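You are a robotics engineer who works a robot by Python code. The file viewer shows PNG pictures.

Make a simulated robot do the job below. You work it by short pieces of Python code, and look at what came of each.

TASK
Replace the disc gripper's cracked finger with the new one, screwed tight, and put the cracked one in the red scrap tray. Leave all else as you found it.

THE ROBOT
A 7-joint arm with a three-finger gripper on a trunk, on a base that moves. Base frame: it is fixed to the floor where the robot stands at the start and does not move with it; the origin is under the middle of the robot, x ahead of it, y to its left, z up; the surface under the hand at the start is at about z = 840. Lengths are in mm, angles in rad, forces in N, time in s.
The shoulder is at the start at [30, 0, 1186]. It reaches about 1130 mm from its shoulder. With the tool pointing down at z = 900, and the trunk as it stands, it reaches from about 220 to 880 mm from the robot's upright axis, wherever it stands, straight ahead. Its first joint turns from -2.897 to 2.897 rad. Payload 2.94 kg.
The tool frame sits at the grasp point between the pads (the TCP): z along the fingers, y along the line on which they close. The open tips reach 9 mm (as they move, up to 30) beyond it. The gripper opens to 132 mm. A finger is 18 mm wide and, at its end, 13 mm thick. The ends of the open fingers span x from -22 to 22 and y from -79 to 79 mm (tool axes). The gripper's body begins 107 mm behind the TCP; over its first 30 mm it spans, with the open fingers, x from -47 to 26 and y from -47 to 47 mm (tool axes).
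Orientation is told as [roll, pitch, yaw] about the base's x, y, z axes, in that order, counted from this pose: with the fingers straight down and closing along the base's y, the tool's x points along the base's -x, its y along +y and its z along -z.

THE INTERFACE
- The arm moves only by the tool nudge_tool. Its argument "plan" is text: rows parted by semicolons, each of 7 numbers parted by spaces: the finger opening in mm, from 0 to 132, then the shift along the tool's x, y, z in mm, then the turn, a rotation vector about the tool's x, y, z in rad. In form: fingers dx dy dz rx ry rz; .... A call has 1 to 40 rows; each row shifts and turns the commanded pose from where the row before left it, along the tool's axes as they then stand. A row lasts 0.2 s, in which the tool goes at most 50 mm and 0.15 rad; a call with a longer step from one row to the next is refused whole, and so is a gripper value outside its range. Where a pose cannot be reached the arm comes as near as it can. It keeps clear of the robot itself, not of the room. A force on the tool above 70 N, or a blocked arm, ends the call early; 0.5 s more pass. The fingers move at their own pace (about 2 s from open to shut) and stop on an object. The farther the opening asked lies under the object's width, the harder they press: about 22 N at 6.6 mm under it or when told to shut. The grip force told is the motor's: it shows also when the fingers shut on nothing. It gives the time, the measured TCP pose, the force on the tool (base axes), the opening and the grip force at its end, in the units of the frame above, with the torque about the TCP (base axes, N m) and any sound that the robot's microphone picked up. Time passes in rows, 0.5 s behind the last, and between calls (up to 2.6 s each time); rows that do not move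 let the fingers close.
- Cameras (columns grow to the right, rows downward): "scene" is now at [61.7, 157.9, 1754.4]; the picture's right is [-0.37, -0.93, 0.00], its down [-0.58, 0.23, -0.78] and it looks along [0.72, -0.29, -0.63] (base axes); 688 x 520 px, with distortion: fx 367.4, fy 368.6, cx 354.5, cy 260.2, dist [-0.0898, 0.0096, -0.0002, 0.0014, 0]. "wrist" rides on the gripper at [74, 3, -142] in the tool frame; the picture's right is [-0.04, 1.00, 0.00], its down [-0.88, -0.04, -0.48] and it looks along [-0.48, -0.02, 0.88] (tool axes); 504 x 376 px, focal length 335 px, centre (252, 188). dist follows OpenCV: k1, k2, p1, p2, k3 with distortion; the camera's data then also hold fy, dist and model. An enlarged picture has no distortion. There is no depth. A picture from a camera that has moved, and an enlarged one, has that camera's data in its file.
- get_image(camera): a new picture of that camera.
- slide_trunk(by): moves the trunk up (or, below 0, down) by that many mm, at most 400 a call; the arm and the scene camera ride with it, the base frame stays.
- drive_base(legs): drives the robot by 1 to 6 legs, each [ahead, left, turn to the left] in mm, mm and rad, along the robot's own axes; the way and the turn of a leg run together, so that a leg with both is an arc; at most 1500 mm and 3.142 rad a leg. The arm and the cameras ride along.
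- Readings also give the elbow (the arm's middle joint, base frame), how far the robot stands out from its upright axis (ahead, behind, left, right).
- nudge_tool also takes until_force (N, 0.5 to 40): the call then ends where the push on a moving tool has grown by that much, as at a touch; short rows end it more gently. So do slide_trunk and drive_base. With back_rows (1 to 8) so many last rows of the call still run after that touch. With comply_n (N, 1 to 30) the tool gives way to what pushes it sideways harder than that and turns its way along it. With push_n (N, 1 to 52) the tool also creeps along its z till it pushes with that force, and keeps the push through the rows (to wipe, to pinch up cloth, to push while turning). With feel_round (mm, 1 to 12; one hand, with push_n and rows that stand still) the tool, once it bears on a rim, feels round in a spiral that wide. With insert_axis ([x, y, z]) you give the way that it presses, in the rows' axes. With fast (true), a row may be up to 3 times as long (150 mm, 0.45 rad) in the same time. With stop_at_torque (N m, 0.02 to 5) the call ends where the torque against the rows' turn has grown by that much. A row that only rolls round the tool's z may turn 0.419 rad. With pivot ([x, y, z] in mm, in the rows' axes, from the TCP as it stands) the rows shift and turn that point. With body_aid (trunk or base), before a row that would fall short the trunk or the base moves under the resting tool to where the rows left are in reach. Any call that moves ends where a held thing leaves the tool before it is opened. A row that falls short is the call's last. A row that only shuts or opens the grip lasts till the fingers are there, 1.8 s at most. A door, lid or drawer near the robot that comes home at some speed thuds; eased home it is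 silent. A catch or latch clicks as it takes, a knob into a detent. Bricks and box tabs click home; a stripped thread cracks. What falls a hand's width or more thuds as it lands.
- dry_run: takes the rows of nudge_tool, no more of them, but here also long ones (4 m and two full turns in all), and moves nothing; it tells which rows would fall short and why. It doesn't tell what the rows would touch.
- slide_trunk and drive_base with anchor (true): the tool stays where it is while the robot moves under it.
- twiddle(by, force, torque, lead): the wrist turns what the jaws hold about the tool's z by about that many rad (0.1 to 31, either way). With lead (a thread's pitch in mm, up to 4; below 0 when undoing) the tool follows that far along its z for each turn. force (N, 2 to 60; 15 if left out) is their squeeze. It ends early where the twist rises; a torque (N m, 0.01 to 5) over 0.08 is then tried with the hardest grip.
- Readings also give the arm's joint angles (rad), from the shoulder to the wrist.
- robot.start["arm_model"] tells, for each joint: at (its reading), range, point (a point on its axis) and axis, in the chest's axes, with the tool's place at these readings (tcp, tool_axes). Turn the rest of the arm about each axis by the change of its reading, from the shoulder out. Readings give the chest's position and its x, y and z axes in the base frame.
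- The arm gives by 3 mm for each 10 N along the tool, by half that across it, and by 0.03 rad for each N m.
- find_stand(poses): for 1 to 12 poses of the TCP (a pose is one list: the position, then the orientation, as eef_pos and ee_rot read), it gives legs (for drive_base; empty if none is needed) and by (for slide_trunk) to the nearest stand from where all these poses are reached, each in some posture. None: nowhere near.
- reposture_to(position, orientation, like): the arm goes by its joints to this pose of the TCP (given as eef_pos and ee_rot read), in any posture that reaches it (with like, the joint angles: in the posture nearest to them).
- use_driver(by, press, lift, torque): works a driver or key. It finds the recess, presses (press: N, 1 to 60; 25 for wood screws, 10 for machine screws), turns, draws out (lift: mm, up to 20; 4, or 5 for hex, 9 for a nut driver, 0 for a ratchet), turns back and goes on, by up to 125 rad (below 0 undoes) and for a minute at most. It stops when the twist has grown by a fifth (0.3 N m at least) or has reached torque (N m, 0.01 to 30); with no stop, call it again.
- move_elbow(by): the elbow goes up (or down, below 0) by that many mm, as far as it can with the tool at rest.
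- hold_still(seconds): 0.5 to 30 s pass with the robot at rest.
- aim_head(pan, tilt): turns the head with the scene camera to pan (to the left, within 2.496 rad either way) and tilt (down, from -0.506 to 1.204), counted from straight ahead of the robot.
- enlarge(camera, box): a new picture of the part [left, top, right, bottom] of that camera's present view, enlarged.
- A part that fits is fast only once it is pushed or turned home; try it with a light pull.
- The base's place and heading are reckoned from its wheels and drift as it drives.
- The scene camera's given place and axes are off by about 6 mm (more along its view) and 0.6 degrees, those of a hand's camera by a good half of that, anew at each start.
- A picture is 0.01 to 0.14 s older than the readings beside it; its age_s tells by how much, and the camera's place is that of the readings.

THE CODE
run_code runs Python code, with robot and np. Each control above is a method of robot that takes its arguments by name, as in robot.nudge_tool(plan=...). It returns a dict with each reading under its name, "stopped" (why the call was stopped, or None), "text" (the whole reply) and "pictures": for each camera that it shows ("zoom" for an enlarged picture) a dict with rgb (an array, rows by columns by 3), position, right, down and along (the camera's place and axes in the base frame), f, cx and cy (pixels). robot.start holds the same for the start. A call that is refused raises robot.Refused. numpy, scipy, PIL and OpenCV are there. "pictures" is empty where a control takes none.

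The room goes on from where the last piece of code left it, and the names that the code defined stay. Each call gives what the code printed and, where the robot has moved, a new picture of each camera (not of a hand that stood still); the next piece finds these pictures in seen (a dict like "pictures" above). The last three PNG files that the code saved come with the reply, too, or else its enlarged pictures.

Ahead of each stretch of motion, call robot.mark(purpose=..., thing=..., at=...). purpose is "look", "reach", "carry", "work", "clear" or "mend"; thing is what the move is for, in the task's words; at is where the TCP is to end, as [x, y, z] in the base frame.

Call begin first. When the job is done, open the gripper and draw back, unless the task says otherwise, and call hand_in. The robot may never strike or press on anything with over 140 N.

Request:
begin()

```text
The code runs in /workdir/runs/start0.
time_s: 0.0
eef_pos: [596.4, -1.9, 1133.1]
ee_rot: [0.0, 0.001, 0.001]
contact_force: [-1.4, 0.2, 0.5]
moment: [-0.04, 0.0, 0.01]
grip_width: 131.8
grasp_force: 0.0
joint angles: [0.003, 0.168, 0.349, 1.592, 0.0, 1.03, -0.003]
elbow: [209.8, -2.5, 1583.9]
trunk travel left (down, up): [-250.0, 290.0]
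robot x, y, heading: [-1.0, -0.2, -0.001]
stands out: [645.0, 270.0, 275.0, 270.0]
chest position: [5.6, 0.5, 1185.5]
chest axes: [[1.0, 0.0, -0.0044], [0.0, 1.0, -0.0009], [0.0044, 0.0009, 1.0]]
head pan, tilt: [-0.382, 0.675]
at 0 s; pictures: scene, wrist
```

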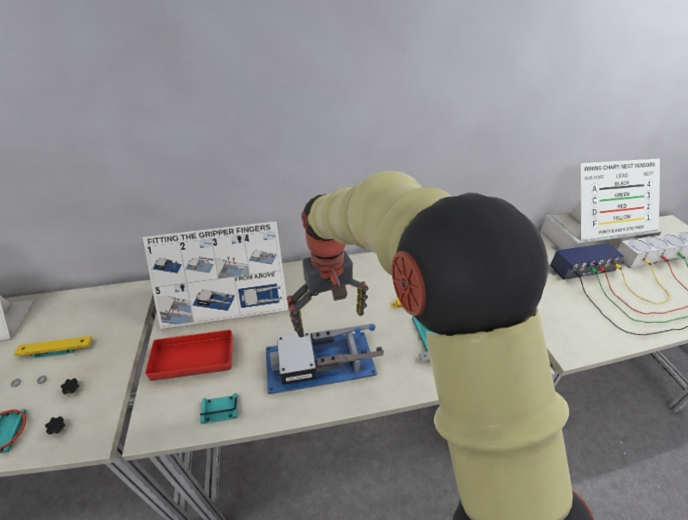

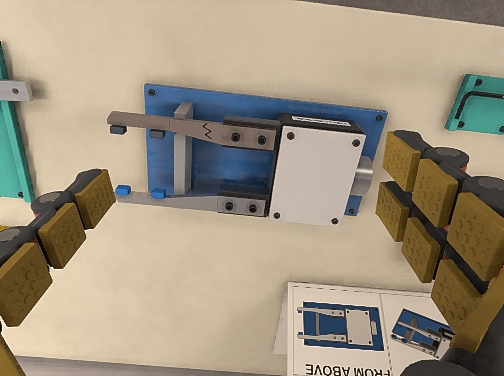

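```python
print(robot.start.keys())
print(robot.start['text'])
print(robot.start['arm_model'])
from PIL import Image
def save(p,name):
    Image.fromarray(p['rgb']).save(name)
r=robot.enlarge(camera='scene',box=[135,215,295,335]); save(r['pictures']['zoom'],'a.png')
print({k:(v if k!='rgb' else v.shape) for k,v in r['pictures']['zoom'].items()})
r=robot.enlarge(camera='scene',box=[255,300,405,410]); save(r['pictures']['zoom'],'b.png')
r=robot.enlarge(camera='wrist',box=[90,60,400,250]); save(r['pictures']['zoom'],'c.png')
```

```text
dict_keys(['stopped', 'text', 'time_s', 'eef_pos', 'ee_rot', 'contact_force', 'moment', 'grip_width', 'grasp_force', 'joint angles', 'elbow', 'trunk travel left (down, up)', 'robot x, y, heading', 'stands out', 'chest position', 'chest axes', 'head pan, tilt', 'pictures', 'arm_model'])
time_s: 0.0
eef_pos: [596.4, -1.9, 1133.1]
ee_rot: [0.0, 0.001, 0.001]
contact_force: [-1.4, 0.2, 0.5]
moment: [-0.04, 0.0, 0.01]
grip_width: 131.8
grasp_force: 0.0
joint angles: [0.003, 0.168, 0.349, 1.592, 0.0, 1.03, -0.003]
elbow: [209.8, -2.5, 1583.9]
trunk travel left (down, up): [-250.0, 290.0]
robot x, y, heading: [-1.0, -0.2, -0.001]
stands out: [645.0, 270.0, 275.0, 270.0]
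chest position: [5.6, 0.5, 1185.5]
chest axes: [[1.0, 0.0, -0.0044], [0.0, 1.0, -0.0009], [0.0044, 0.0009, 1.0]]
head pan, tilt: [-0.382, 0.675]
{'at': [0.00419, 0.1679, 0.34872, 1.59174, 0.0, 1.02957, -0.00419], 'range': [[-2.86234, 2.86234], [-1.46608, 2.05949], [-0.45379, 1.65806], [0.03491, 2.56563], [-2.86234, 2.86234], [-2.00713, 2.00713], [-3.00197, 3.00197]], 'point': [[25.5, -0.9, -176.8], [24.7, -1.1, 1.2], [61.1, -1.5, 221.8], [207.0, -2.2, 396.3], [341.9, -2.7, 365.0], [583.6, -3.6, 222.3], [584.1, -3.6, 152.3]], 'axis': [[0.0044, 0.0009, -1.0], [0.0041, 1.0, 0.0009], [0.0041, 1.0, 0.0009], [0.0041, 1.0, 0.0009], [0.8611, -0.0031, -0.5084], [0.0041, 1.0, 0.0009], [0.0079, 0.0009, -1.0]], 'slides': [False, False, False, False, False, False, False], 'tcp': [585.7, -3.4, -45.7], 'tool_axes': [[-1.0, 0.0, -0.0079], [0.0, 1.0, 0.0009], [0.0079, 0.0009, -1.0]]}
{'position': array([  61.7,  157.9, 1754.4]), 'right': array([-0.3727, -0.9279,  0.0025]), 'down': array([-0.5842,  0.2326, -0.7776]), 'along': array([ 0.7209, -0.2913, -0.6288]), 'f': 1497.4, 'cx': 931.4, 'cy': 195.1, 'age_s': 0.076, 'rgb': (516, 688, 3)}
at 0 s; pictures: a.png, b.png, c.png
```

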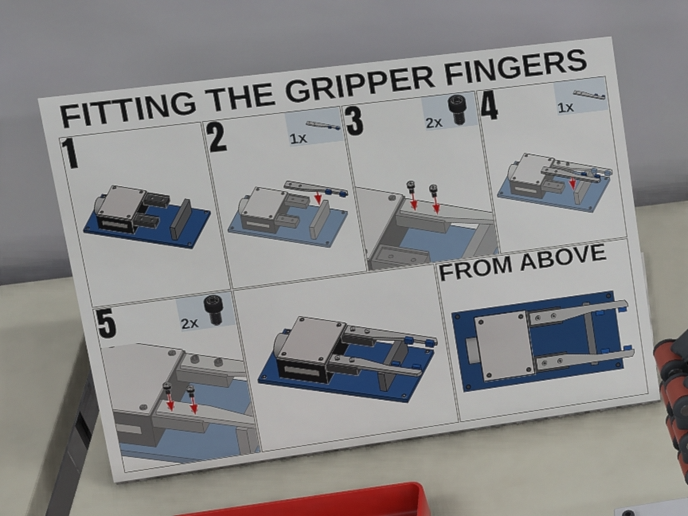

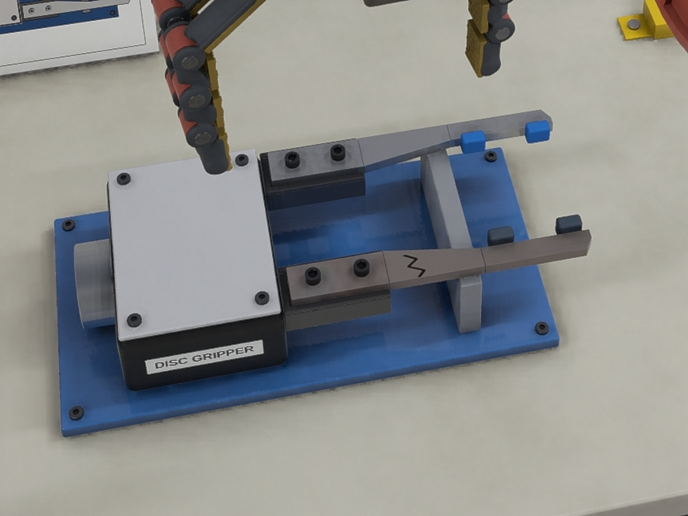

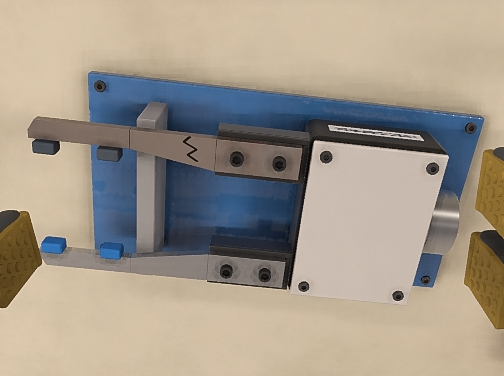

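```python
r=robot.enlarge(camera='scene',box=[180,375,260,435]); save(r['pictures']['zoom'],'a.png')
r=robot.enlarge(camera='scene',box=[370,280,470,380]); save(r['pictures']['zoom'],'b.png')
r=robot.enlarge(camera='wrist',box=[0,30,160,220]); save(r['pictures']['zoom'],'c.png')
for k,p in robot.start['pictures'].items(): print(k,{a:(v if a!='rgb' else v.shape) for a,v in p.items()})
```

```text
scene {'position': array([  61.7,  157.9, 1754.4]), 'right': array([-0.3727, -0.9279,  0.0025]), 'down': array([-0.5842,  0.2326, -0.7776]), 'along': array([ 0.7209, -0.2913, -0.6288]), 'f': 367.4, 'cx': 354.5, 'cy': 260.2, 'fy': 368.6, 'dist': array([-0.0898,  0.0096, -0.0002,  0.0014,  0.    ]), 'model': 'radial', 'age_s': 0.076, 'rgb': (520, 688, 3)}
wrist {'position': array([ 522.2,    4.1, 1275.2]), 'right': array([ 4.420e-02,  9.991e-01, -1.000e-04]), 'down': array([ 0.8798, -0.039 ,  0.4739]), 'along': array([ 0.4734, -0.0211, -0.8806]), 'f': 335.1, 'cx': 252.0, 'cy': 188.0, 'age_s': 0.076, 'rgb': (376, 504, 3)}
at 0 s; pictures: a.png, b.png, c.png
```

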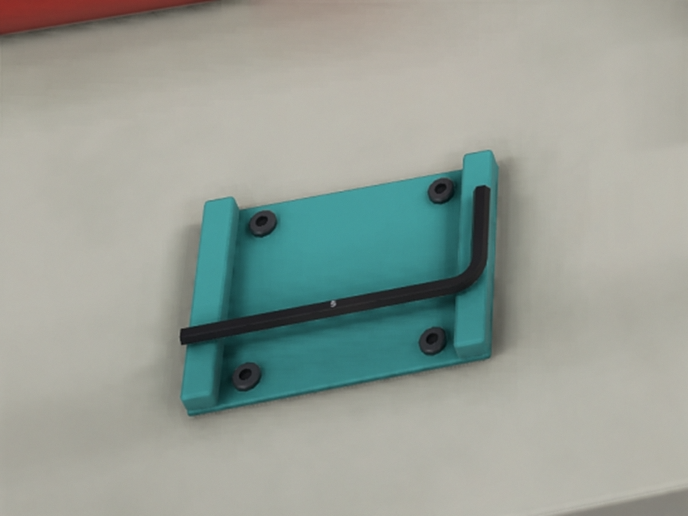

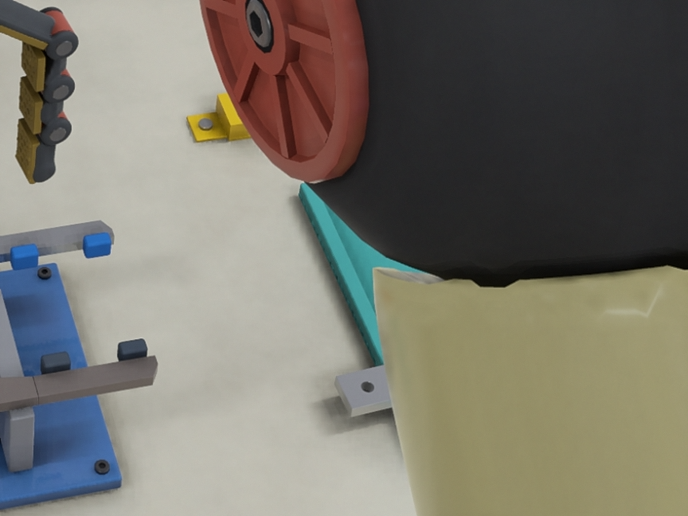

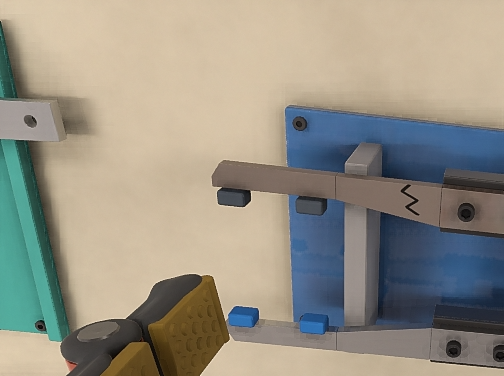

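```python
import cv2
from scipy.spatial.transform import Rotation as Rot
np.set_printoptions(precision=2,suppress=True,linewidth=150)
def ray(p,u,v):
    fx=p['f']; fy=p.get('fy',fx)
    if p.get('dist') is not None:
        K=np.array([[fx,0,p['cx']],[0,fy,p['cy']],[0,0,1.]])
        x,y=cv2.undistortPoints(np.array([[[u,v]]],float),K,np.array(p['dist'],float))[0,0]
    else:
        x=(u-p['cx'])/fx; y=(v-p['cy'])/fy
    d=p['along']+x*p['right']+y*p['down']
    return np.array(p['position'],float),d/np.linalg.norm(d)
def onz(p,u,v,z):
    o,d=ray(p,u,v); return o+d*(z-o[2])/d[2]
def proj(p,P):
    q=np.array(P,float)-p['position']
    M=np.array([p['right'],p['down'],p['along']]).T
    c=np.linalg.solve(M,q); x,y=c[0]/c[2],c[1]/c[2]
    if p.get('dist') is not None:
        k1,k2,p1,p2,k3=p['dist']; r2=x*x+y*y; s=1+k1*r2+k2*r2*r2+k3*r2**3
        x,y=x*s+2*p1*x*y+p2*(r2+2*x*x), y*s+p1*(r2+2*y*y)+2*p2*x*y
    return np.array([p['cx']+p['f']*x,p['cy']+p.get('fy',p['f'])*y])
def tri(obs):
    A=np.zeros((3,3));b=np.zeros(3);L=[]
    for p,u,v in obs:
        o,d=ray(p,u,v);M=np.eye(3)-np.outer(d,d);A+=M;b+=M@o;L.append((o,M))
    X=np.linalg.solve(A,b)
    return X,[round(float(np.linalg.norm(M@(X-o))),2) for o,M in L]
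def zoom(cam,box,name=None):
    z=robot.enlarge(camera=cam,box=box)['pictures']['zoom']
    if name: save(z,name)
    return z
S0=robot.start['pictures']['scene'];W0=robot.start['pictures']['wrist']
zS=zoom('scene',[255,300,405,410]); zW=zoom('wrist',[90,60,400,250])
for n,a,b in [('near s1',(312,273),(279,164)),('near s2',(361,265),(236,160)),('far s1',(292,157),(264,276)),('far s2',(338,151),(226,272)),
 ('cover',(134,319),(432,168)),('cover',(262,297),(326,157)),('cover',(242,159),(304,287)),('cover',(124,178),(398,296)),('plate',(542,327),(100,86)),('plate',(76,412),(470,128)),('tip',(589,231),(30,130))]:
    print(n,tri([(zS,*a),(zW,*b)]))
print('key',onz(S0,201,414,855),onz(S0,236,408,855),onz(S0,236,397,855))
print('tray',[onz(S0,*q,860) for q in [(152,340),(231,330),(232,364),(146,374)]])
print('yellow',onz(S0,397,304,845),'new finger end',onz(S0,420,357,860))
```

```text
near s1 (array([655.62,  10.43, 915.24]), [1.58, 1.58])
near s2 (array([651.79, -19.46, 913.3 ]), [1.46, 1.46])
far s1 (array([748.42,  -4.94, 912.3 ]), [0.76, 0.76])
far s2 (array([745.06, -34.9 , 909.07]), [0.45, 0.45])
cover (array([665.01, 118.08, 912.42]), [1.78, 1.78])
cover (array([653.44,  43.22, 910.96]), [1.27, 1.27])
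cover (array([760.41,  25.9 , 911.04]), [0.17, 0.17])
cover (array([771.18, 100.7 , 913.29]), [0.51, 0.51])
plate (array([ 609.12, -123.38,  851.72]), [1.5, 1.5])
plate (array([655.31, 162.68, 854.77]), [1.95, 1.95])
tip (array([ 623.22, -158.22,  914.36]), [0.45, 0.45])
key [648.41 354.24 855.  ] [633.77 263.85 855.  ] [666.5  258.84 855.  ]
tray [array([954.11, 481.24, 860.  ]), array([906.42, 238.41, 860.  ]), array([774.87, 253.25, 860.  ]), array([827.07, 496.18, 860.  ])]
yellow [ 828.61 -310.14  845.  ] new finger end [ 596.76 -267.04  860.  ]
at 0 s; pictures: 008_zoom.png, 009_zoom.png
```

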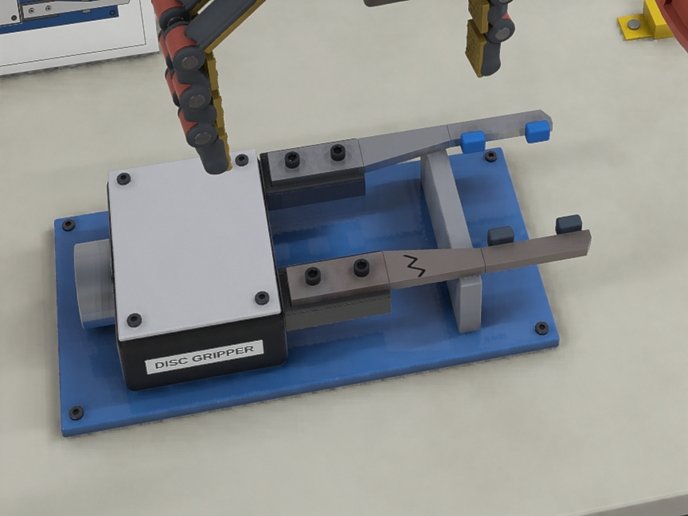

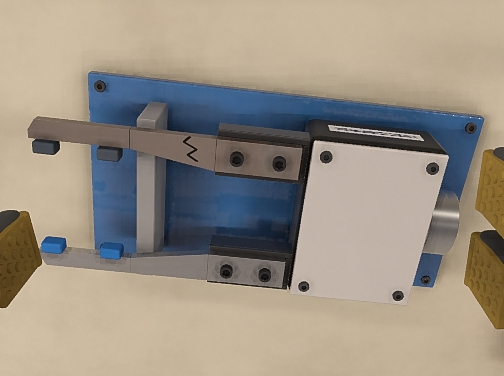

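```python
R0=np.diag([-1.,1,-1])
def Rof(rpy): return Rot.from_euler('xyz',rpy).as_matrix()@R0
def rpy(R): return Rot.from_matrix(R@R0.T).as_euler('xyz')
last=dict(robot.start); grip=132.0
def upd(r,show=True):
    global last
    last=r
    if show: print('t',r['time_s'],'pos',r['eef_pos'],'rot',r['ee_rot'],'F',r['contact_force'],'M',r['moment'],'w',r['grip_width'],'gf',r['grasp_force'],'stop',r['stopped'])
    return r
def pose(): return np.array(last['eef_pos'],float),Rof(last['ee_rot'])
def rows_from(seq,p,R):
    rows=[]
    for g,q,Q in seq:
        d=R.T@(q-p); w=Rot.from_matrix(R.T@Q).as_rotvec()
        rows.append('%.2f %.3f %.3f %.3f %.5f %.5f %.5f'%(g,*d,*w)); p,R=q,Q
    return '; '.join(rows)
def path(wps,v=40,w=0.12,g0=None,start=None,blend=True):
    """wps: list of (pos,R or None,grip or None); a flowing path with eased ends"""
    p,R=start if start is not None else pose()
    g=grip if g0 is None else g0
    P=[p];Rs=[R];G=[g]
    for q,Q,gg in wps:
        P.append(np.array(q,float));Rs.append(Rs[-1] if Q is None else Q);G.append(G[-1] if gg is None else gg)
    L=[max(np.linalg.norm(P[i+1]-P[i])/v,Rot.from_matrix(Rs[i].T@Rs[i+1]).magnitude()/w,1e-3) for i in range(len(P)-1)]
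    T=sum(L);C=np.r_[0,np.cumsum(L)]
    n=int(np.ceil(T))+ (2 if T>2 else 1)
    wt=np.ones(n)
    if n>=5: wt[0]=wt[-1]=0.3; wt[1]=wt[-2]=0.75
    elif n>=3: wt[0]=wt[-1]=0.55
    s=np.cumsum(wt)/wt.sum()*T
    seq=[]
    for si in s:
        i=min(np.searchsorted(C,si-1e-9)-1,len(L)-1);i=max(i,0);f=min((si-C[i])/L[i],1)
        q=P[i]+f*(P[i+1]-P[i]);Q=Rs[i]@Rot.from_rotvec(f*Rot.from_matrix(Rs[i].T@Rs[i+1]).as_rotvec()).as_matrix()
        seq.append((G[i+1],q,Q))
    return seq,p,R
def go(wps,v=40,w=0.12,hold=0,dry=False,start=None,**kw):
    global grip
    seq,p,R=path(wps,v,w,start=start)
    seq+= [seq[-1]]*hold
    plan=rows_from(seq,p,R)
    if dry:
        print(robot.dry_run(plan=plan)['text']); return
    r=robot.nudge_tool(plan=plan,**kw); grip=seq[-1][0]
    return upd(r)
robot.mark(purpose='look',thing='tool stand and new finger',at=[640,-270,1150])
r=go([([640,-270,1150],Rof([0,0,0]),None)])
print(r['text'])
print({a:(v if a!='rgb' else v.shape) for a,v in r['pictures']['wrist'].items()} if r['pictures'] else None)
```

```text
t 3.1 pos [637.7, -271.6, 1154.9] rot [0.002, 0.001, 0.001] F [-0.4, 0.5, 0.3] M [0.0, -0.03, 0.04] w 131.8 gf 0.0 stop None
time_s: 3.1
eef_pos: [637.7, -271.6, 1154.9]
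ee_rot: [0.002, 0.001, 0.001]
contact_force: [-0.4, 0.5, 0.3]
moment: [0.0, -0.03, 0.04]
grip_width: 131.8
grasp_force: 0.0
joint angles: [0.422, 0.41, 0.258, 1.285, 0.0, 1.187, -0.422]
elbow: [266.4, -107.1, 1543.9]
joints allow a turn about the tool's z of: [3.316, -2.443]
trunk travel left (down, up): [-250.0, 290.0]
robot x, y, heading: [-1.0, -0.2, -0.001]
stands out: [696.0, 270.0, 272.0, 360.0]
chest position: [4.7, -1.3, 1184.6]
chest axes: [[1.0, 0.0, -0.0049], [0.0, 1.0, 0.001], [0.0049, -0.001, 1.0]]
head pan, tilt: [-0.382, 0.675]
None
at 3 s; pictures: scene, wrist
```

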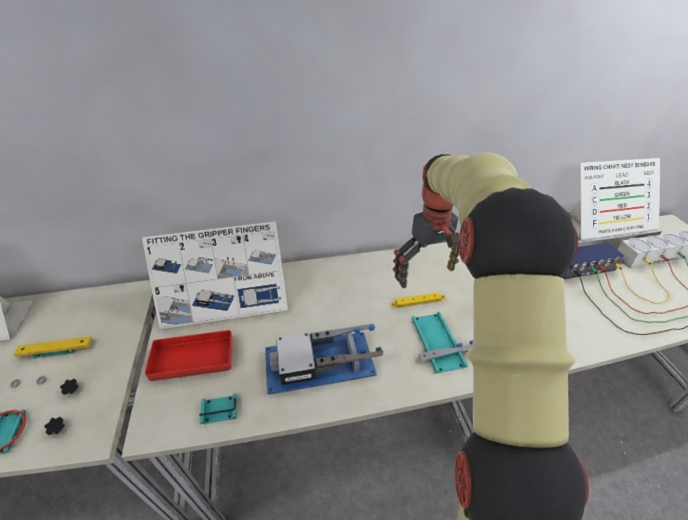

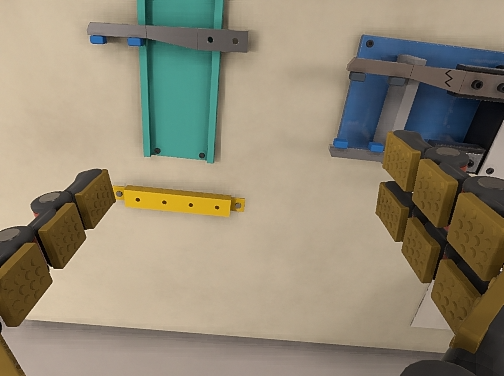

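```python
S1=seen['scene'];W1=seen['wrist']
for k,p in seen.items(): print(k,{a:(v if a!='rgb' else v.shape) for a,v in p.items()})
p,R=pose(); print(R.T@(W1['position']-p), R.T@W1['right'],R.T@W1['along'])
zW1a=zoom('wrist',[100,145,260,265],'a.png')
zW1b=zoom('wrist',[80,0,260,135],'b.png')
zS1=zoom('scene',[375,280,495,380],'c.png')
zS1g=zoom('scene',[295,315,395,390])
zS1k=zoom('scene',[180,375,260,435])
zW1c=zoom('wrist',[340,30,504,190])
```

```text
scene {'position': array([  62.5,  154.5, 1754.7]), 'right': array([-0.37, -0.93,  0.  ]), 'down': array([-0.58,  0.23, -0.78]), 'along': array([ 0.72, -0.29, -0.63]), 'f': 367.4, 'cx': 354.5, 'cy': 260.2, 'fy': 368.6, 'dist': array([-0.09,  0.01, -0.  ,  0.  ,  0.  ]), 'model': 'radial', 'age_s': 0.082, 'rgb': (520, 688, 3)}
wrist {'position': array([ 564.8, -268.8, 1297.7]), 'right': array([ 0.04,  1.  , -0.  ]), 'down': array([ 0.88, -0.04,  0.48]), 'along': array([ 0.47, -0.02, -0.88]), 'f': 335.1, 'cx': 252.0, 'cy': 188.0, 'age_s': 0.082, 'rgb': (376, 504, 3)}
[  73.04    3.16 -142.72] [-0.04  1.    0.  ] [-0.48 -0.02  0.88]
at 3 s; pictures: a.png, b.png, c.png
```

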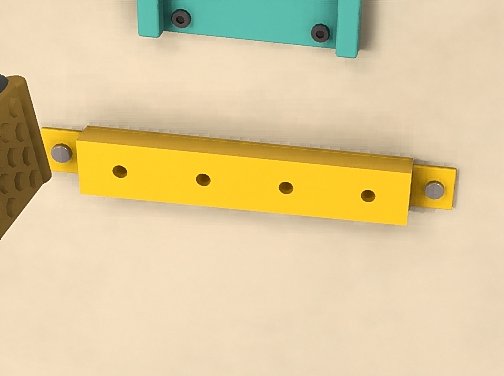

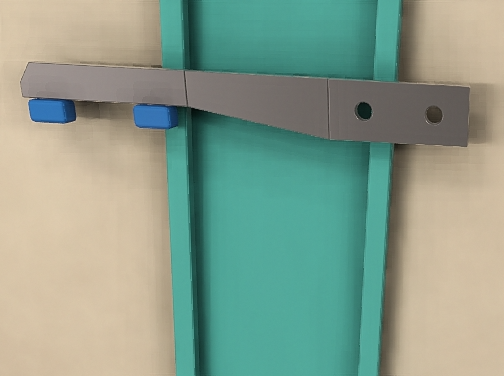

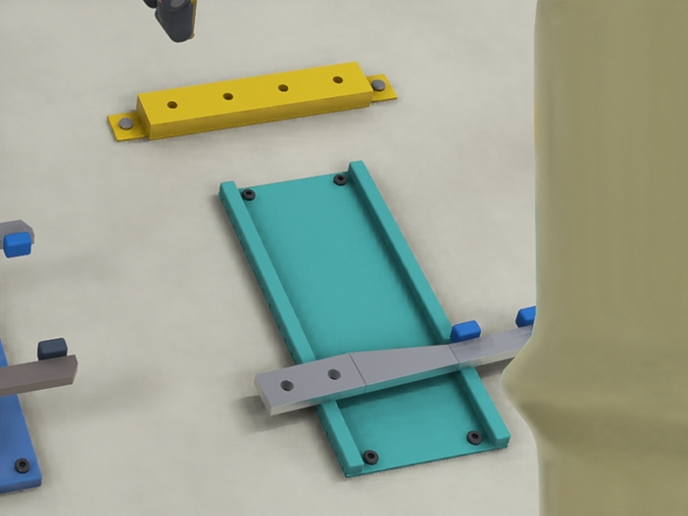

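```python
for n,a,b in [('h1',(172,104),(368,196)),('h2',(228,96),(286,188)),('h3',(283,88),(203,180)),('h4',(338,79),(120,172)),('pinL',(126,123),(434,190)),('pinR',(378,85),(61,153)),('rk1',(248,194),(320,33)),('rk2',(340,179),(181,19))]:
    print(n,tri([(zS1,*a),(zW1a,*b)]))
for n,a,b in [('nf h1',(287,385),(434,115)),('nf h2',(334,374),(364,111)),('corner',(255,376),(468,146)),('corner2',(270,407),(470,86))]:
    print(n,tri([(zS1,*a),(zW1b,*b)]))
save(zS1g,'a.png');save(zS1k,'b.png');save(zW1c,'c.png')
```

```text
h1 (array([ 843.26, -338.6 ,  839.1 ]), [2.23, 2.23])
h2 (array([ 840.36, -381.49,  833.33]), [2.19, 2.19])
h3 (array([ 839.14, -426.25,  825.12]), [1.77, 1.77])
h4 (array([ 836.11, -470.8 ,  819.88]), [1.25, 1.25])
pinL (array([ 846.1 , -305.21,  830.63]), [2.3, 2.3])
pinR (array([ 834.02, -507.27,  801.82]), [0.21, 0.21])
rk1 (array([ 760.61, -355.09,  823.67]), [0.49, 0.49])
rk2 (array([ 753.14, -423.08,  817.94]), [0.02, 0.02])
nf h1 (array([ 601.95, -290.57,  847.42]), [1.32, 1.32])
nf h2 (array([ 599.2 , -321.36,  846.01]), [1.56, 1.56])
corner (array([ 615.3 , -276.43,  846.46]), [0.98, 0.98])
corner2 (array([ 591.33, -273.59,  848.22]), [1.93, 1.93])
at 3 s; pictures: a.png, b.png, c.png
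```

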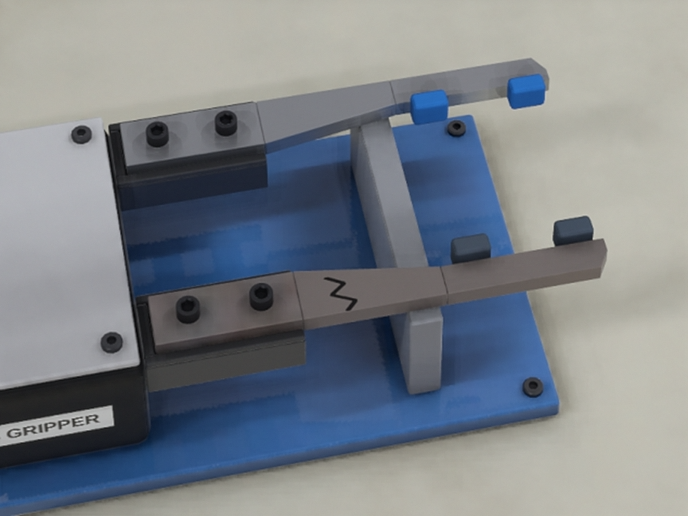

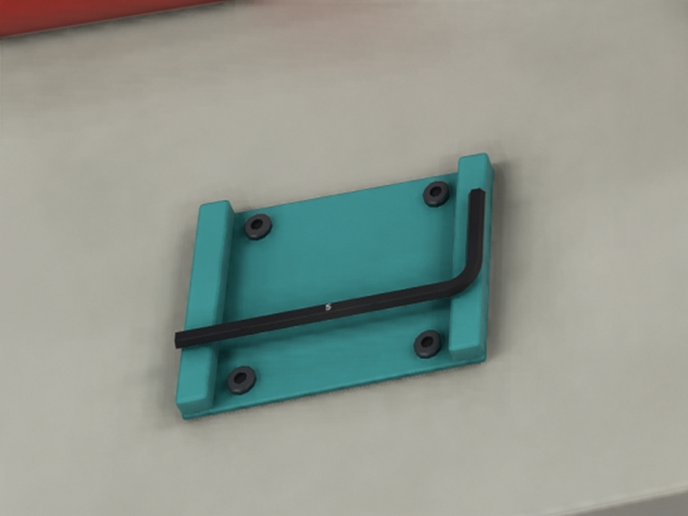

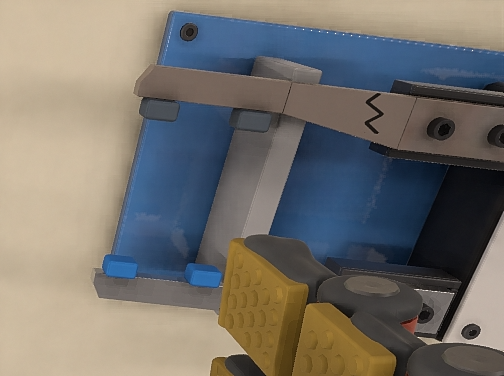

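```python
zoom('scene',[380,200,490,300],'a.png')
zoom('scene',[308,345,348,375],'b.png')
zW1f=zoom('wrist',[0,130,200,330],'c.png')
```

```text
at 3 s; pictures: a.png, b.png, c.png
```

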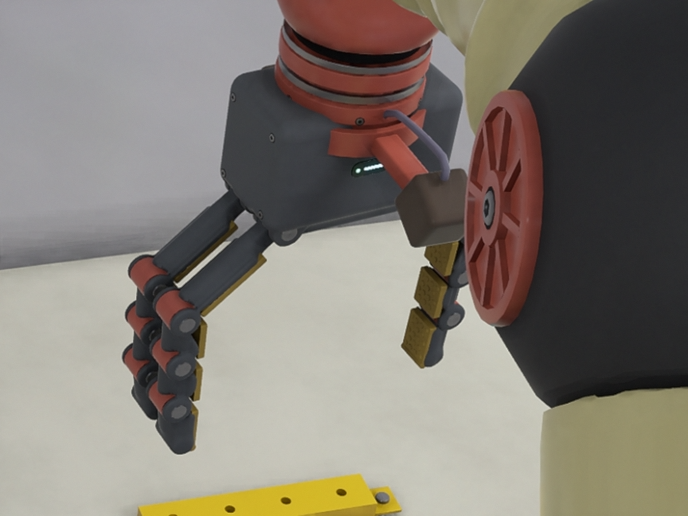

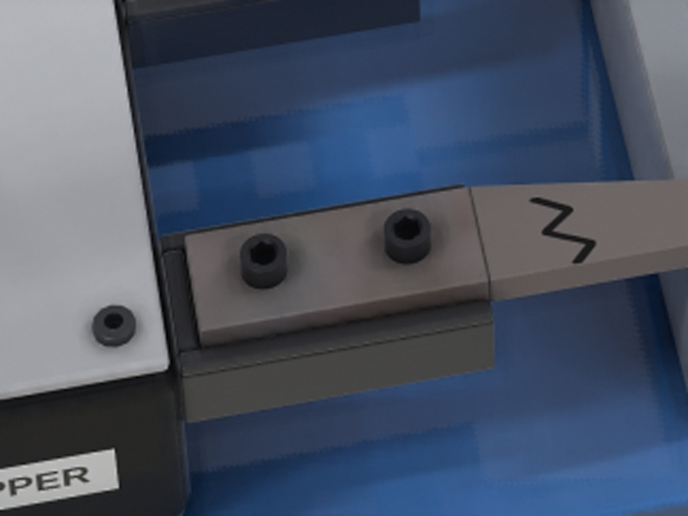

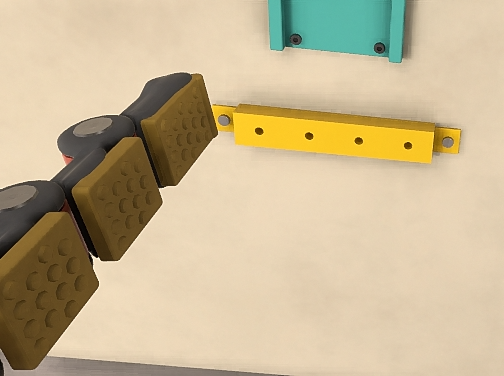

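```python
views={'S0':S0,'W0':W0,'S1':S1,'W1':W1}
log=[]
def snap(name):
    """keep the present pictures and pose"""
    d={}
    for c in ('scene','wrist'):
        d[c]=robot.get_image(camera=c)['pictures'][c]
    d['pose']=pose(); d['w']=last['grip_width']; V[name]=d
    p,R=pose(); w=d['wrist']; print(name,'cam in tool',R.T@(w['position']-p))
    return d
V={}
robot.mark(purpose='reach',thing='hex key',at=[640,305,855])
r=go([([682,20,1035],Rof([0,0,np.pi/4]),20)])
d=snap('2'); W2=d['wrist'];S2=d['scene']
print(proj(W2,[655,10,913]),proj(W2,[652,-19,913]))
```

```text
t 6.3 pos [683.1, 21.8, 1031.7] rot [-0.005, -0.001, 0.782] F [0.8, 0.5, -0.2] M [-0.01, -0.01, -0.02] w 19.5 gf 0.0 stop None
2 cam in tool [  73.62    2.37 -140.89]
[267.59  74.91] [241.02  43.26]
at 6 s; pictures: scene, wrist
```

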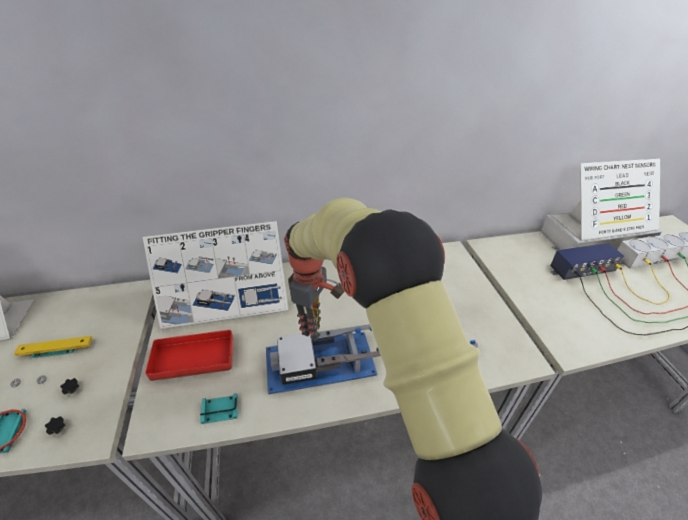

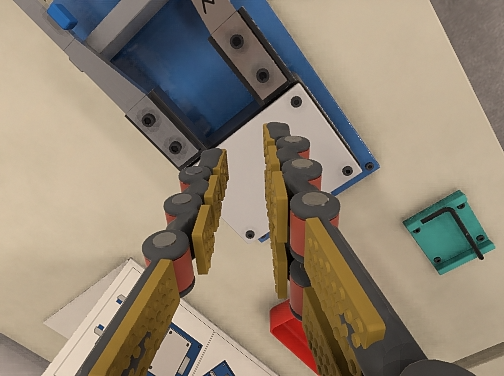

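```python
zW2a=zoom('wrist',[190,8,320,118],'a.png')
zW2b=zoom('wrist',[390,180,504,285],'b.png')
zW2c=zoom('wrist',[170,105,340,235],'c.png')
zW2s1=zoom('wrist',[243,61,283,91]); zW2s2=zoom('wrist',[217,26,257,56])
zW2far=zoom('wrist',[110,80,220,170])
zS2h=zoom('scene',[275,270,365,350])
```

```text
at 6 s; pictures: a.png, b.png, c.png
```

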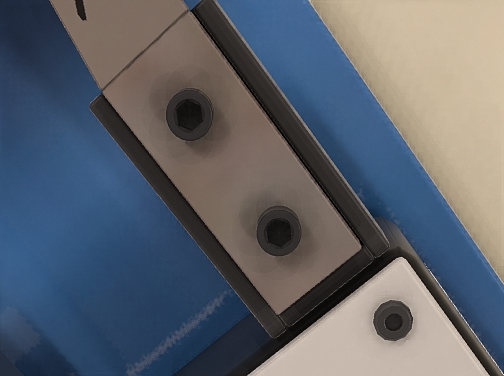

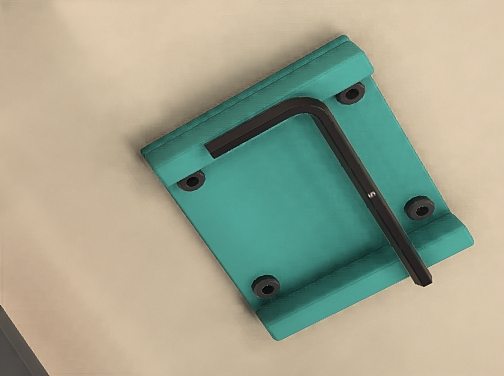

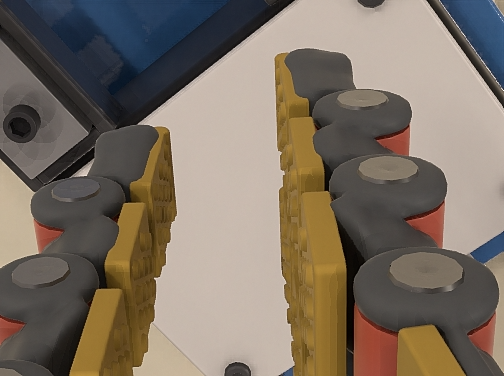

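```python
save(zW2s1,'a.png');save(zW2s2,'b.png');save(zS2h,'c.png')
print(zW2s1['f'],zW2s1['rgb'].shape)
```

```text
4199.5 (376, 504, 3)
at 6 s; pictures: a.png, b.png, c.png
```

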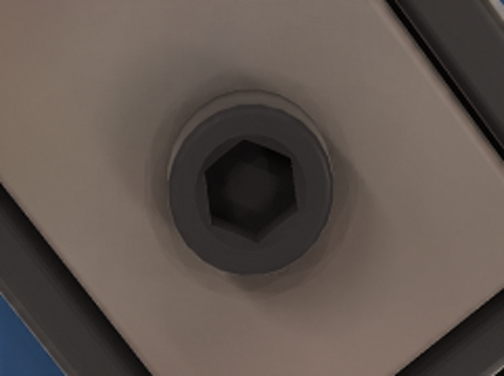

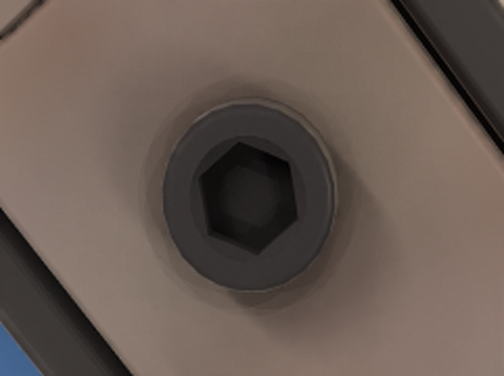

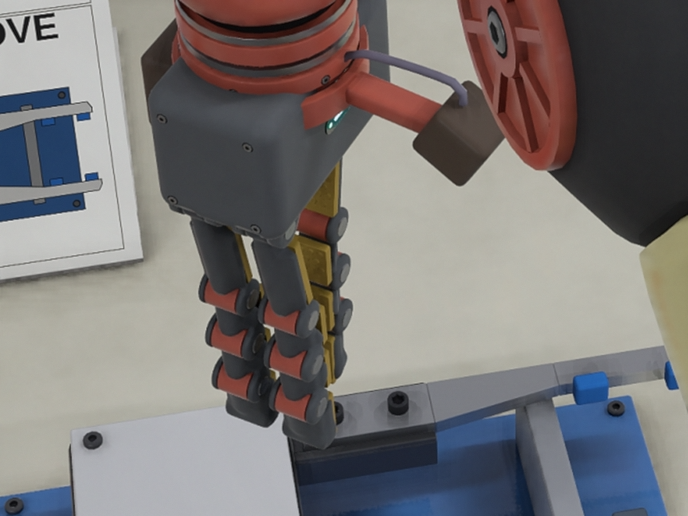

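```python
from scipy.optimize import least_squares
OBS=[]  # (name, viewid, cam, picture, u, v)
def add(view,cam,pic,**pts):
    for n,(u,v) in pts.items(): OBS.append((n,view,cam,pic,u,v))
add('0','scene',zS,s1=(312,272),s2=(361,264),f1=(292,157),f2=(338,151),c1=(134,319),c2=(262,297),c3=(242,159),c4=(124,178),p1=(542,327),p2=(76,412))
add('0','wrist',zW,s1=(279,164),s2=(236,160),f1=(264,276),f2=(226,272),c1=(432,168),c2=(326,157),c3=(304,287),c4=(398,296),p1=(100,86),p2=(470,128))
add('1','scene',zS1,h1=(172,104),h2=(228,96),h3=(283,88),h4=(338,79),rk1=(248,194),rk2=(340,179),n1=(287,385),n2=(334,374))
add('1','wrist',zW1a,h1=(368,196),h2=(286,188),h3=(203,180),h4=(120,172),rk1=(320,33),rk2=(181,19))
add('1','wrist',zW1b,n1=(434,115),n2=(364,111))
add('1','wrist',zW1c,s2=(440,129),p1=(189,32),c3=(471,331))
add('1','scene',zS1g,s1=(188,305),s2=(261,292),f1=(157,130),f2=(226,119),c2=(112,340),c3=(81,132),p1=(533,385))
add('1','scene',zS1k,k1=(257,225),k2=(436,191),k3=(428,342),k4=(241,378),k5=(328,307))
add('2','wrist',zW2s1,s1=(251,189)); add('2','wrist',zW2s2,s2=(248,198))
add('2','wrist',zW2a,c2=(394,321))
add('2','wrist',zW2b,k1=(266,287),k2=(193,181),k3=(353,94),k4=(421,209),k5=(372,195))
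add('2','wrist',W2,c1=(348,171),c4=(250,234),f1=(176,147),f2=(147,120),p2=(369,165))
def corr(p,e,d=None):
    q=dict(p);M=np.array([p['right'],p['down'],p['along']]).T
    U,_,Vt=np.linalg.svd(M);M=U@Vt
    M2=M@Rot.from_rotvec(e[3:6]).as_matrix();pos=p['position']+M@e[:3]
    return_pos=pos
    if d is not None:
        M2=Rot.from_rotvec(d[3:6]).as_matrix()@M2;return_pos=pos+d[:3]
    q['position']=return_pos;q['right'],q['down'],q['along']=M2.T;return q
FULL={('0','scene'):S0,('0','wrist'):W0,('1','scene'):S1,('1','wrist'):W1,('2','scene'):S2,('2','wrist'):W2}
print(zW2s1['along'],W2['along'],zW2s1['cx'],zW2s1['cy'])
```

```text
[ 0.36  0.32 -0.88] [ 0.36  0.32 -0.88] 114.1 1591.7
at 6 s; pictures: none, as the robot has not moved
```

```python
def BA(extra=None,verbose=True):
    global PT,EM,DV
    names=sorted({o[0] for o in OBS}); names=[n for n in names if len({(o[1],o[2]) for o in OBS if o[0]==n})>=2]
    obs=[o for o in OBS if o[0] in names]
    vs=sorted({(o[1],o[2]) for o in obs})
    X0=[tri([(o[3],o[4],o[5]) for o in obs if o[0]==n])[0] for n in names]
    x0=np.r_[np.zeros(12+6*len(vs)),np.ravel(X0)]
    def unpack(x):
        return {'scene':x[:6],'wrist':x[6:12]},{v:x[12+6*i:18+6*i] for i,v in enumerate(vs)},{n:x[12+6*len(vs)+3*i:][:3] for i,n in enumerate(names)}
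    def res(x,det=False):
        E,D,P=unpack(x);r=[];cache={};out=[]
        for n,v,c,p,u,w in obs:
            k=id(p)
            if k not in cache: cache[k]=corr(p,E[c],D[(v,c)])
            e=proj(cache[k],P[n])-[u,w]; s=max(1.0,p['f']/2000)
            r+=list(e/s); out.append((n,v,c,e))
        if det: return out
        r+=list(E['scene']/[5,5,8,.01,.01,.01])+list(E['wrist']/[3,3,4,.006,.006,.006])
        for v in vs: r+=list(D[v]/[.8,.8,.8,.002,.002,.002])
        for grp in LEVEL:
            g=[n for n in grp if n in P]
            for n in g[1:]: r.append((P[n][2]-P[g[0]][2])/0.3)
        if extra: r+=extra(P)
        return np.array(r)
    s=least_squares(res,x0,loss='soft_l1',x_scale='jac')
    EM,DV,PT=unpack(s.x)
    if verbose:
        print('cost',s.cost,len(obs))
        for c in EM: print(c,EM[c][:3],np.degrees(EM[c][3:]))
        for v in vs: print(v,DV[v][:3],np.degrees(DV[v][3:]))
        for n in names: print(n,PT[n])
        print([(n,v,c,e) for n,v,c,e in res(s.x,True) if np.abs(e).max()>2.5])
LEVEL=[['s1','s2','f1','f2'],['c1','c2','c3','c4'],['p1','p2'],['h1','h2','h3','h4'],['rk1','rk2'],['n1','n2'],['k1','k2','k3','k4']]
BA()
D=lambda a,b:np.linalg.norm(PT[a]-PT[b])
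print(D('s1','s2'),D('f1','f2'),D('n1','n2'),D('h1','h2'),D('h1','h4'))
```

```text
cost 12.018276581180249 64
scene [ 1.72  1.58 -8.46] [ 0.22 -0.18 -0.7 ]
wrist [1.85 1.39 1.46] [ 0.18 -0.17  0.02]
('0', 'scene') [-0.06 -0.05 -0.04] [-0.01  0.    0.01]
('0', 'wrist') [ 0.36 -0.02  0.26] [-0.02 -0.04  0.01]
('1', 'scene') [-0.02  0.04  0.04] [ 0. -0.  0.]
('1', 'wrist') [-0.12  0.05 -0.29] [ 0.02  0.09 -0.14]
('2', 'wrist') [-0.13 -0.01  0.02] [-0.   -0.02  0.09]
c1 [666.51 118.69 908.35]
c2 [654.78  43.   908.3 ]
c3 [762.54  26.14 908.4 ]
c4 [774.13 101.5  908.35]
f1 [749.5   -4.81 910.95]
f2 [744.71 -34.82 910.9 ]
h1 [ 836.59 -335.9   850.77]
h2 [ 830.05 -375.99  850.77]
h3 [ 823.63 -416.15  850.75]
h4 [ 817.36 -456.3   850.77]
k1 [680.3  331.77 844.61]
k2 [671.19 274.45 844.68]
k3 [617.28 283.1  844.72]
k4 [626.43 340.45 844.6 ]
k5 [634.05 310.35 856.53]
n1 [ 600.02 -290.2   856.38]
n2 [ 597.01 -320.31  856.37]
p1 [ 610.74 -125.51  849.19]
p2 [656.59 163.28 849.19]
rk1 [ 753.29 -351.36  839.37]
rk2 [ 743.27 -415.45  839.37]
s1 [658.06   9.82 910.92]
s2 [653.45 -20.25 910.87]
[]
30.422896677855967 30.39146126605426 30.257790869287163 40.61897426222197 121.93093240182226
at 6 s; pictures: none, as the robot has not moved
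```

```python
def C(p,view,cam): return corr(p,EM[cam],DV.get((view,cam)))
a=C(zS1k,'1','scene');b=C(zW2b,'2','wrist')
print('long tip',tri([(a,177,337),(b,426,280)]),'short tip',tri([(a,478,190),(b,208,146)]))
# rail corners (top): left rail near outer, far outer; right rail
print('L rail far outer',tri([(a,201,205),(b,276,340)]),'L rail near outer',tri([(a,177,403),(b,474,239)]))
print('R rail far outer',tri([(a,488,155),(b,146,153)]),'R rail near outer',tri([(a,483,345),(b,350,40)]))
# wrist camera in the tool frame
def toolcam(pic,Rt):
    q=corr(pic,EM['wrist']); o=dict(q)
    M0=np.array([pic['right'],pic['down'],pic['along']]).T
    return q
Mc=np.mean([Rr.T@np.array([w['right'],w['down'],w['along']]).T for w,Rr in [(W0,Rof([0,.001,.001])),(W1,Rof([.002,.001,.001])),(W2,V['2']['pose'][1])]],axis=0)
U,_,Vt=np.linalg.svd(Mc);Mc=U@Vt;print(np.round(Mc.T,4).tolist())
CAMT=np.array([74,3,-142.])
def intool(pic):
    q=dict(pic);q['position']=CAMT.copy();q['right'],q['down'],q['along']=Mc.T;return corr(q,EM['wrist'])
def onplane(p,u,v,n,c):
    o,d=ray(p,u,v);n=np.array(n,float);return o+d*(c-o@n)/(d@n)
t=intool(zW2c);print(t['position'])
print('thumb tip corner',onplane(t,164,127,[1,0,0],9),'finger tip corner',onplane(t,278,54,[1,0,0],22))
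t=intool(zW1f);print('open thumb',onplane(t,201,75,[1,0,0],9),onplane(t,218,134,[1,0,0],-9))
```

```text
long tip (array([640.99, 356.57, 855.54]), [0.36, 0.36]) short tip (array([659.6 , 259.34, 853.63]), [0.93, 0.93])
L rail far outer (array([690.5 , 348.17, 850.59]), [0.0, 0.0]) L rail near outer (array([621.28, 358.72, 850.28]), [0.41, 0.41])
R rail far outer (array([676.28, 254.96, 845.45]), [1.83, 1.83]) R rail near outer (array([608.06, 265.29, 845.79]), [1.0, 1.0])
[[-0.0445, 0.999, 0.0011], [-0.8788, -0.0386, -0.4757], [-0.4752, -0.0221, 0.8796]]
[  72.      4.76 -141.38]
thumb tip corner [  9.   -12.81  19.82] finger tip corner [22.    7.78 18.  ]
open thumb [  9.   -66.11  -0.51] [ -9.   -66.89   1.38]
at 6 s; pictures: none, as the robot has not moved
```

```python
def unit(v): v=np.array(v,float);return v/np.linalg.norm(v)
Z=np.array([0,0,1.])
def Rxz(x,z):
    z=unit(z);x=unit(x-z*(x@z));return np.array([x,np.cross(z,x),z]).T
ku=unit([0.15,0.988,0]);kv=np.cross(ku,Z)
phi=np.radians(30)
Rk=Rxz(-ku,np.sin(phi)*kv-np.cos(phi)*Z)
K=np.array([634,310.4,855.])
pa=K-Rk[:,2]*90
print(pa,rpy(Rk))
go([(pa,Rk,10)],dry=True)
r=go([(pa,Rk,10)]);print(r['joint angles'])
d=snap('3');W3=d['wrist'];S3=d['scene']
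zW3=zoom('wrist',[130,20,370,200],'a.png')
zS3=zoom('scene',[160,345,280,435],'b.png')
```

```text
[589.51 317.15 932.94] [-0.52  0.    1.42]
every row is in reach
t 8.9 pos [588.1, 316.0, 933.8] rot [-0.52, 0.0, 1.42] F [0.3, -0.2, 0.4] M [0.0, 0.0, 0.0] w 9.6 gf 0.1 stop None
[-0.667, 0.215, 0.833, 1.47, -1.014, 0.44, 0.143]
3 cam in tool [  73.45    2.69 -140.17]
at 9 s; pictures: scene, wrist, a.png, b.png
```

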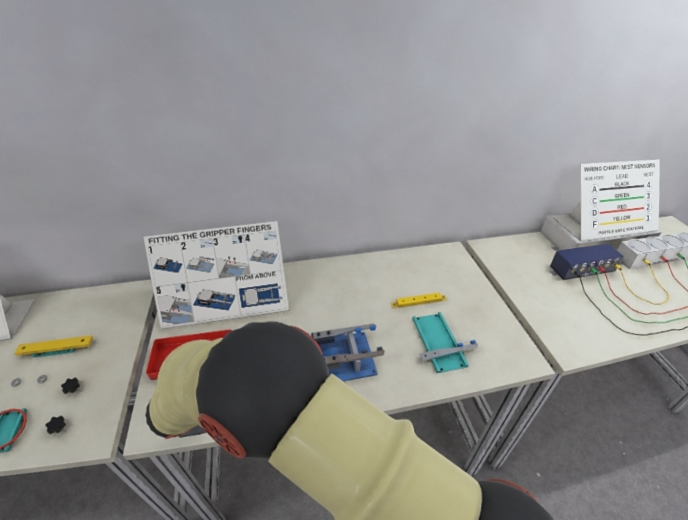

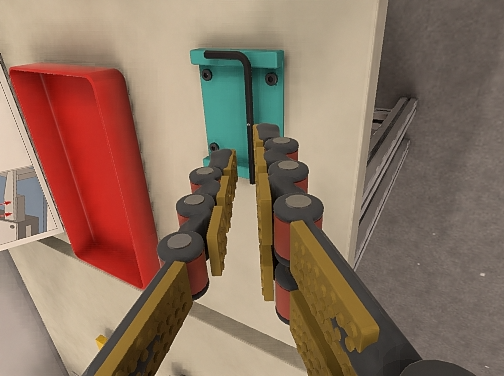

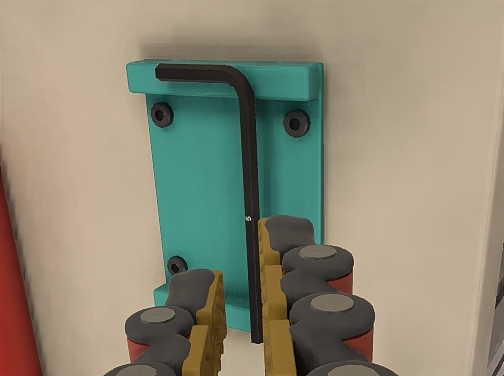

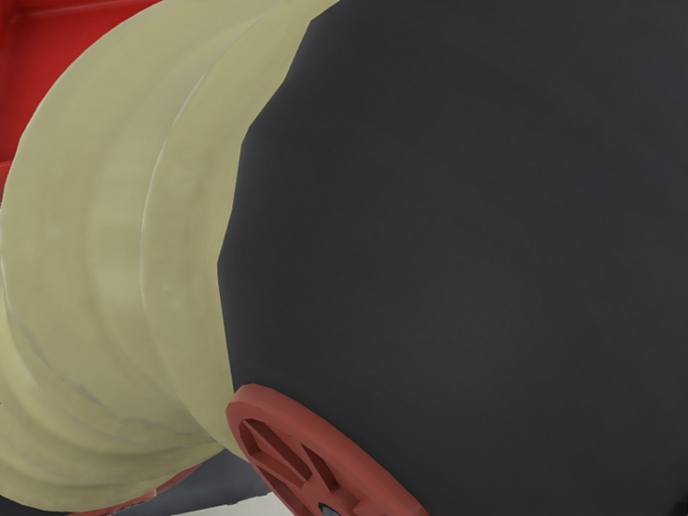

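```python
zW3a=zoom('wrist',[185,35,295,117],'a.png')
zW3b=zoom('wrist',[190,110,300,192],'b.png')
```

```text
at 9 s; pictures: a.png, b.png
```

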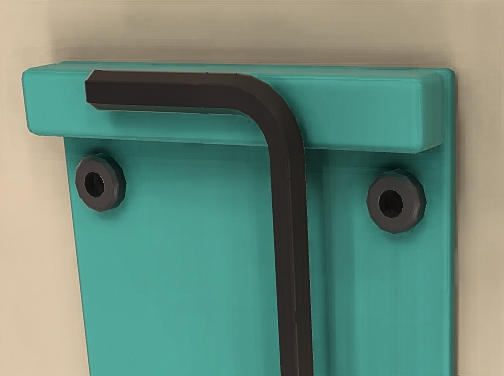

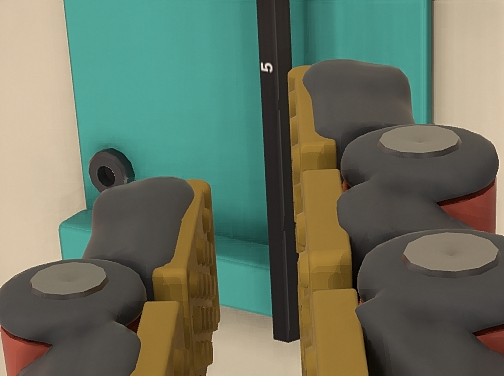

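```python
add('3','wrist',zW3a,k2=(95,183),k3=(392,203)); add('3','wrist',zW3b,k1=(106,173),k5=(267,67))
# hand features: (picture,u,v,width,side,kind)
HF=[(zW1f,95,126,131.8,-1,'k1'),(zW1f,12,196,131.8,-1,'k2'),(zW1c,375,287,131.8,1,'k1'),
    (zW2c,76,188,19.5,-1,'k1'),(zW2c,41,270,19.5,-1,'k2'),(zW2c,363,98,19.5,1,'k1'),(zW2c,388,167,19.5,1,'k2'),(zW2c,427,270,19.5,1,'k3'),
    (zW3b,68,279,9.6,-1,'k1'),(zW3b,420,140,9.6,1,'k1'),(zW3b,450,251,9.6,1,'k2'),(W3,178,241,9.6,-1,'k3'),(W3,297,202,9.6,1,'k3'),(W3,191,200,9.6,-1,'k2'),(W2,164,239,19.5,-1,'k3'),
    (zW1f,202,73,131.8,-1,'p'),(zW1f,219,134,131.8,-1,'q'),(zW1c,230,236,131.8,1,'p'),(zW1c,218,324,131.8,1,'q'),
    (zW2c,168,126,19.5,-1,'p'),(zW2c,275,52,19.5,1,'p'),(zW3b,209,180,9.6,-1,'p'),(zW3b,288,67,9.6,1,'p')]
def handres(Ew,h):
    e,c,d1,d2,d3,z19,z9,g,hw=h; r=[]
    for p,u,v,w,s,k in HF:
        zt={131.8:9,19.5:z19,9.6:z9}[w]; xc=0 if s<0 else 13
        if k[0]=='k': P=[xc+9+e,s*(w/2+c),zt-{'k1':d1,'k2':d2,'k3':d3}[k]]
        else: P=[xc+(hw if k=='p' else -hw),s*w/2,zt-g]
        q=dict(p);q['position']=CAMT;q['right'],q['down'],q['along']=Mc.T
        r+=list((proj(corr(q,Ew),P)-[u,v])/(1.0 if k[0]=='k' else 2.0))
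    return r+[(g-0.3)/0.7,(hw-9)/0.5,(z19-z9)/1.0]
H0=np.array([1,9,22,42,62,29,30,0.3,9.])
def f(x): return handres(x[:6],x[6:])+list(x[:6]/[3,3,4,.006,.006,.006])
s=least_squares(f,np.r_[np.zeros(6),H0]);print(s.cost,s.x[:3],np.degrees(s.x[3:6]),s.x[6:]);print(s.fun)
print(np.sqrt(np.diag(np.linalg.inv(s.jac.T@s.jac))))
BA(extra=lambda P:[(np.linalg.norm(P['s1']-P['s2'])-30)/0.15,(np.linalg.norm(P['f1']-P['f2'])-30)/0.15])
```

```text
84.63135279605198 [4.36 1.2  4.14] [ 1.41 -0.16 -0.1 ] [ 0.34 13.12 27.92 54.86 82.4  30.07 28.88  0.38  9.06]
[-2.84 -1.04 -1.68  0.62 -2.58 -2.63 -0.58  0.54  2.63  0.01  1.28  0.65 -1.07  0.24 -5.54  1.82 -2.36 -0.23  5.07 -0.38  1.28 -0.66  3.43  1.1
  0.24 -0.43  4.15 -0.63  2.56  1.36 -0.24 -0.14 -0.64  0.23 -0.17  0.87 -0.34 -0.09  1.05  0.19 -0.62  0.48  0.56 -0.37  0.13 -0.53  0.12  0.12
  1.2   1.45  0.4   1.04  4.09 -0.46 -0.28]
[0.25 0.62 0.8  0.   0.   0.   0.31 0.08 0.88 0.87 0.91 0.32 0.32 0.69 0.18]
cost 13.24326843798634 68
scene [ 1.58  1.52 -5.52] [ 0.19 -0.18 -0.75]
wrist [2.28 0.85 1.7 ] [ 0.17 -0.17  0.02]
('0', 'scene') [-0.04 -0.05 -0.06] [-0.01 -0.    0.01]
('0', 'wrist') [ 0.43 -0.22  0.22] [-0.05 -0.04  0.  ]
('1', 'scene') [-0.03  0.04  0.06] [-0.   -0.    0.01]
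('1', 'wrist') [-0.12  0.26 -0.23] [ 0.06  0.09 -0.1 ]
('2', 'wrist') [-0.23  0.03 -0.1 ] [ 0.01 -0.02  0.1 ]
('3', 'wrist') [ 0.02 -0.05  0.11] [-0.   -0.01 -0.01]
c1 [665.68 118.11 909.34]
c2 [654.02  42.73 909.29]
c3 [761.35  26.05 909.4 ]
c4 [772.8  101.03 909.34]
f1 [748.17  -4.92 912.15]
f2 [743.42 -34.56 912.11]
h1 [ 835.37 -334.64  851.93]
h2 [ 828.87 -374.59  851.93]
h3 [ 822.49 -414.61  851.91]
h4 [ 816.27 -454.61  851.93]
k1 [679.5  330.56 845.37]
k2 [670.36 273.38 845.42]
k3 [616.8  281.93 845.53]
k4 [625.81 339.11 845.35]
k5 [633.37 309.09 857.2 ]
n1 [ 599.6  -289.23  857.76]
n2 [ 596.62 -319.22  857.75]
p1 [ 610.21 -125.15  850.43]
p2 [655.79 162.51 850.42]
rk1 [ 752.32 -350.07  840.7 ]
rk2 [ 742.37 -413.91  840.7 ]
s1 [657.24   9.65 912.12]
s2 [652.68 -20.12 912.03]
[]
at 9 s; pictures: none, as the robot has not moved
```

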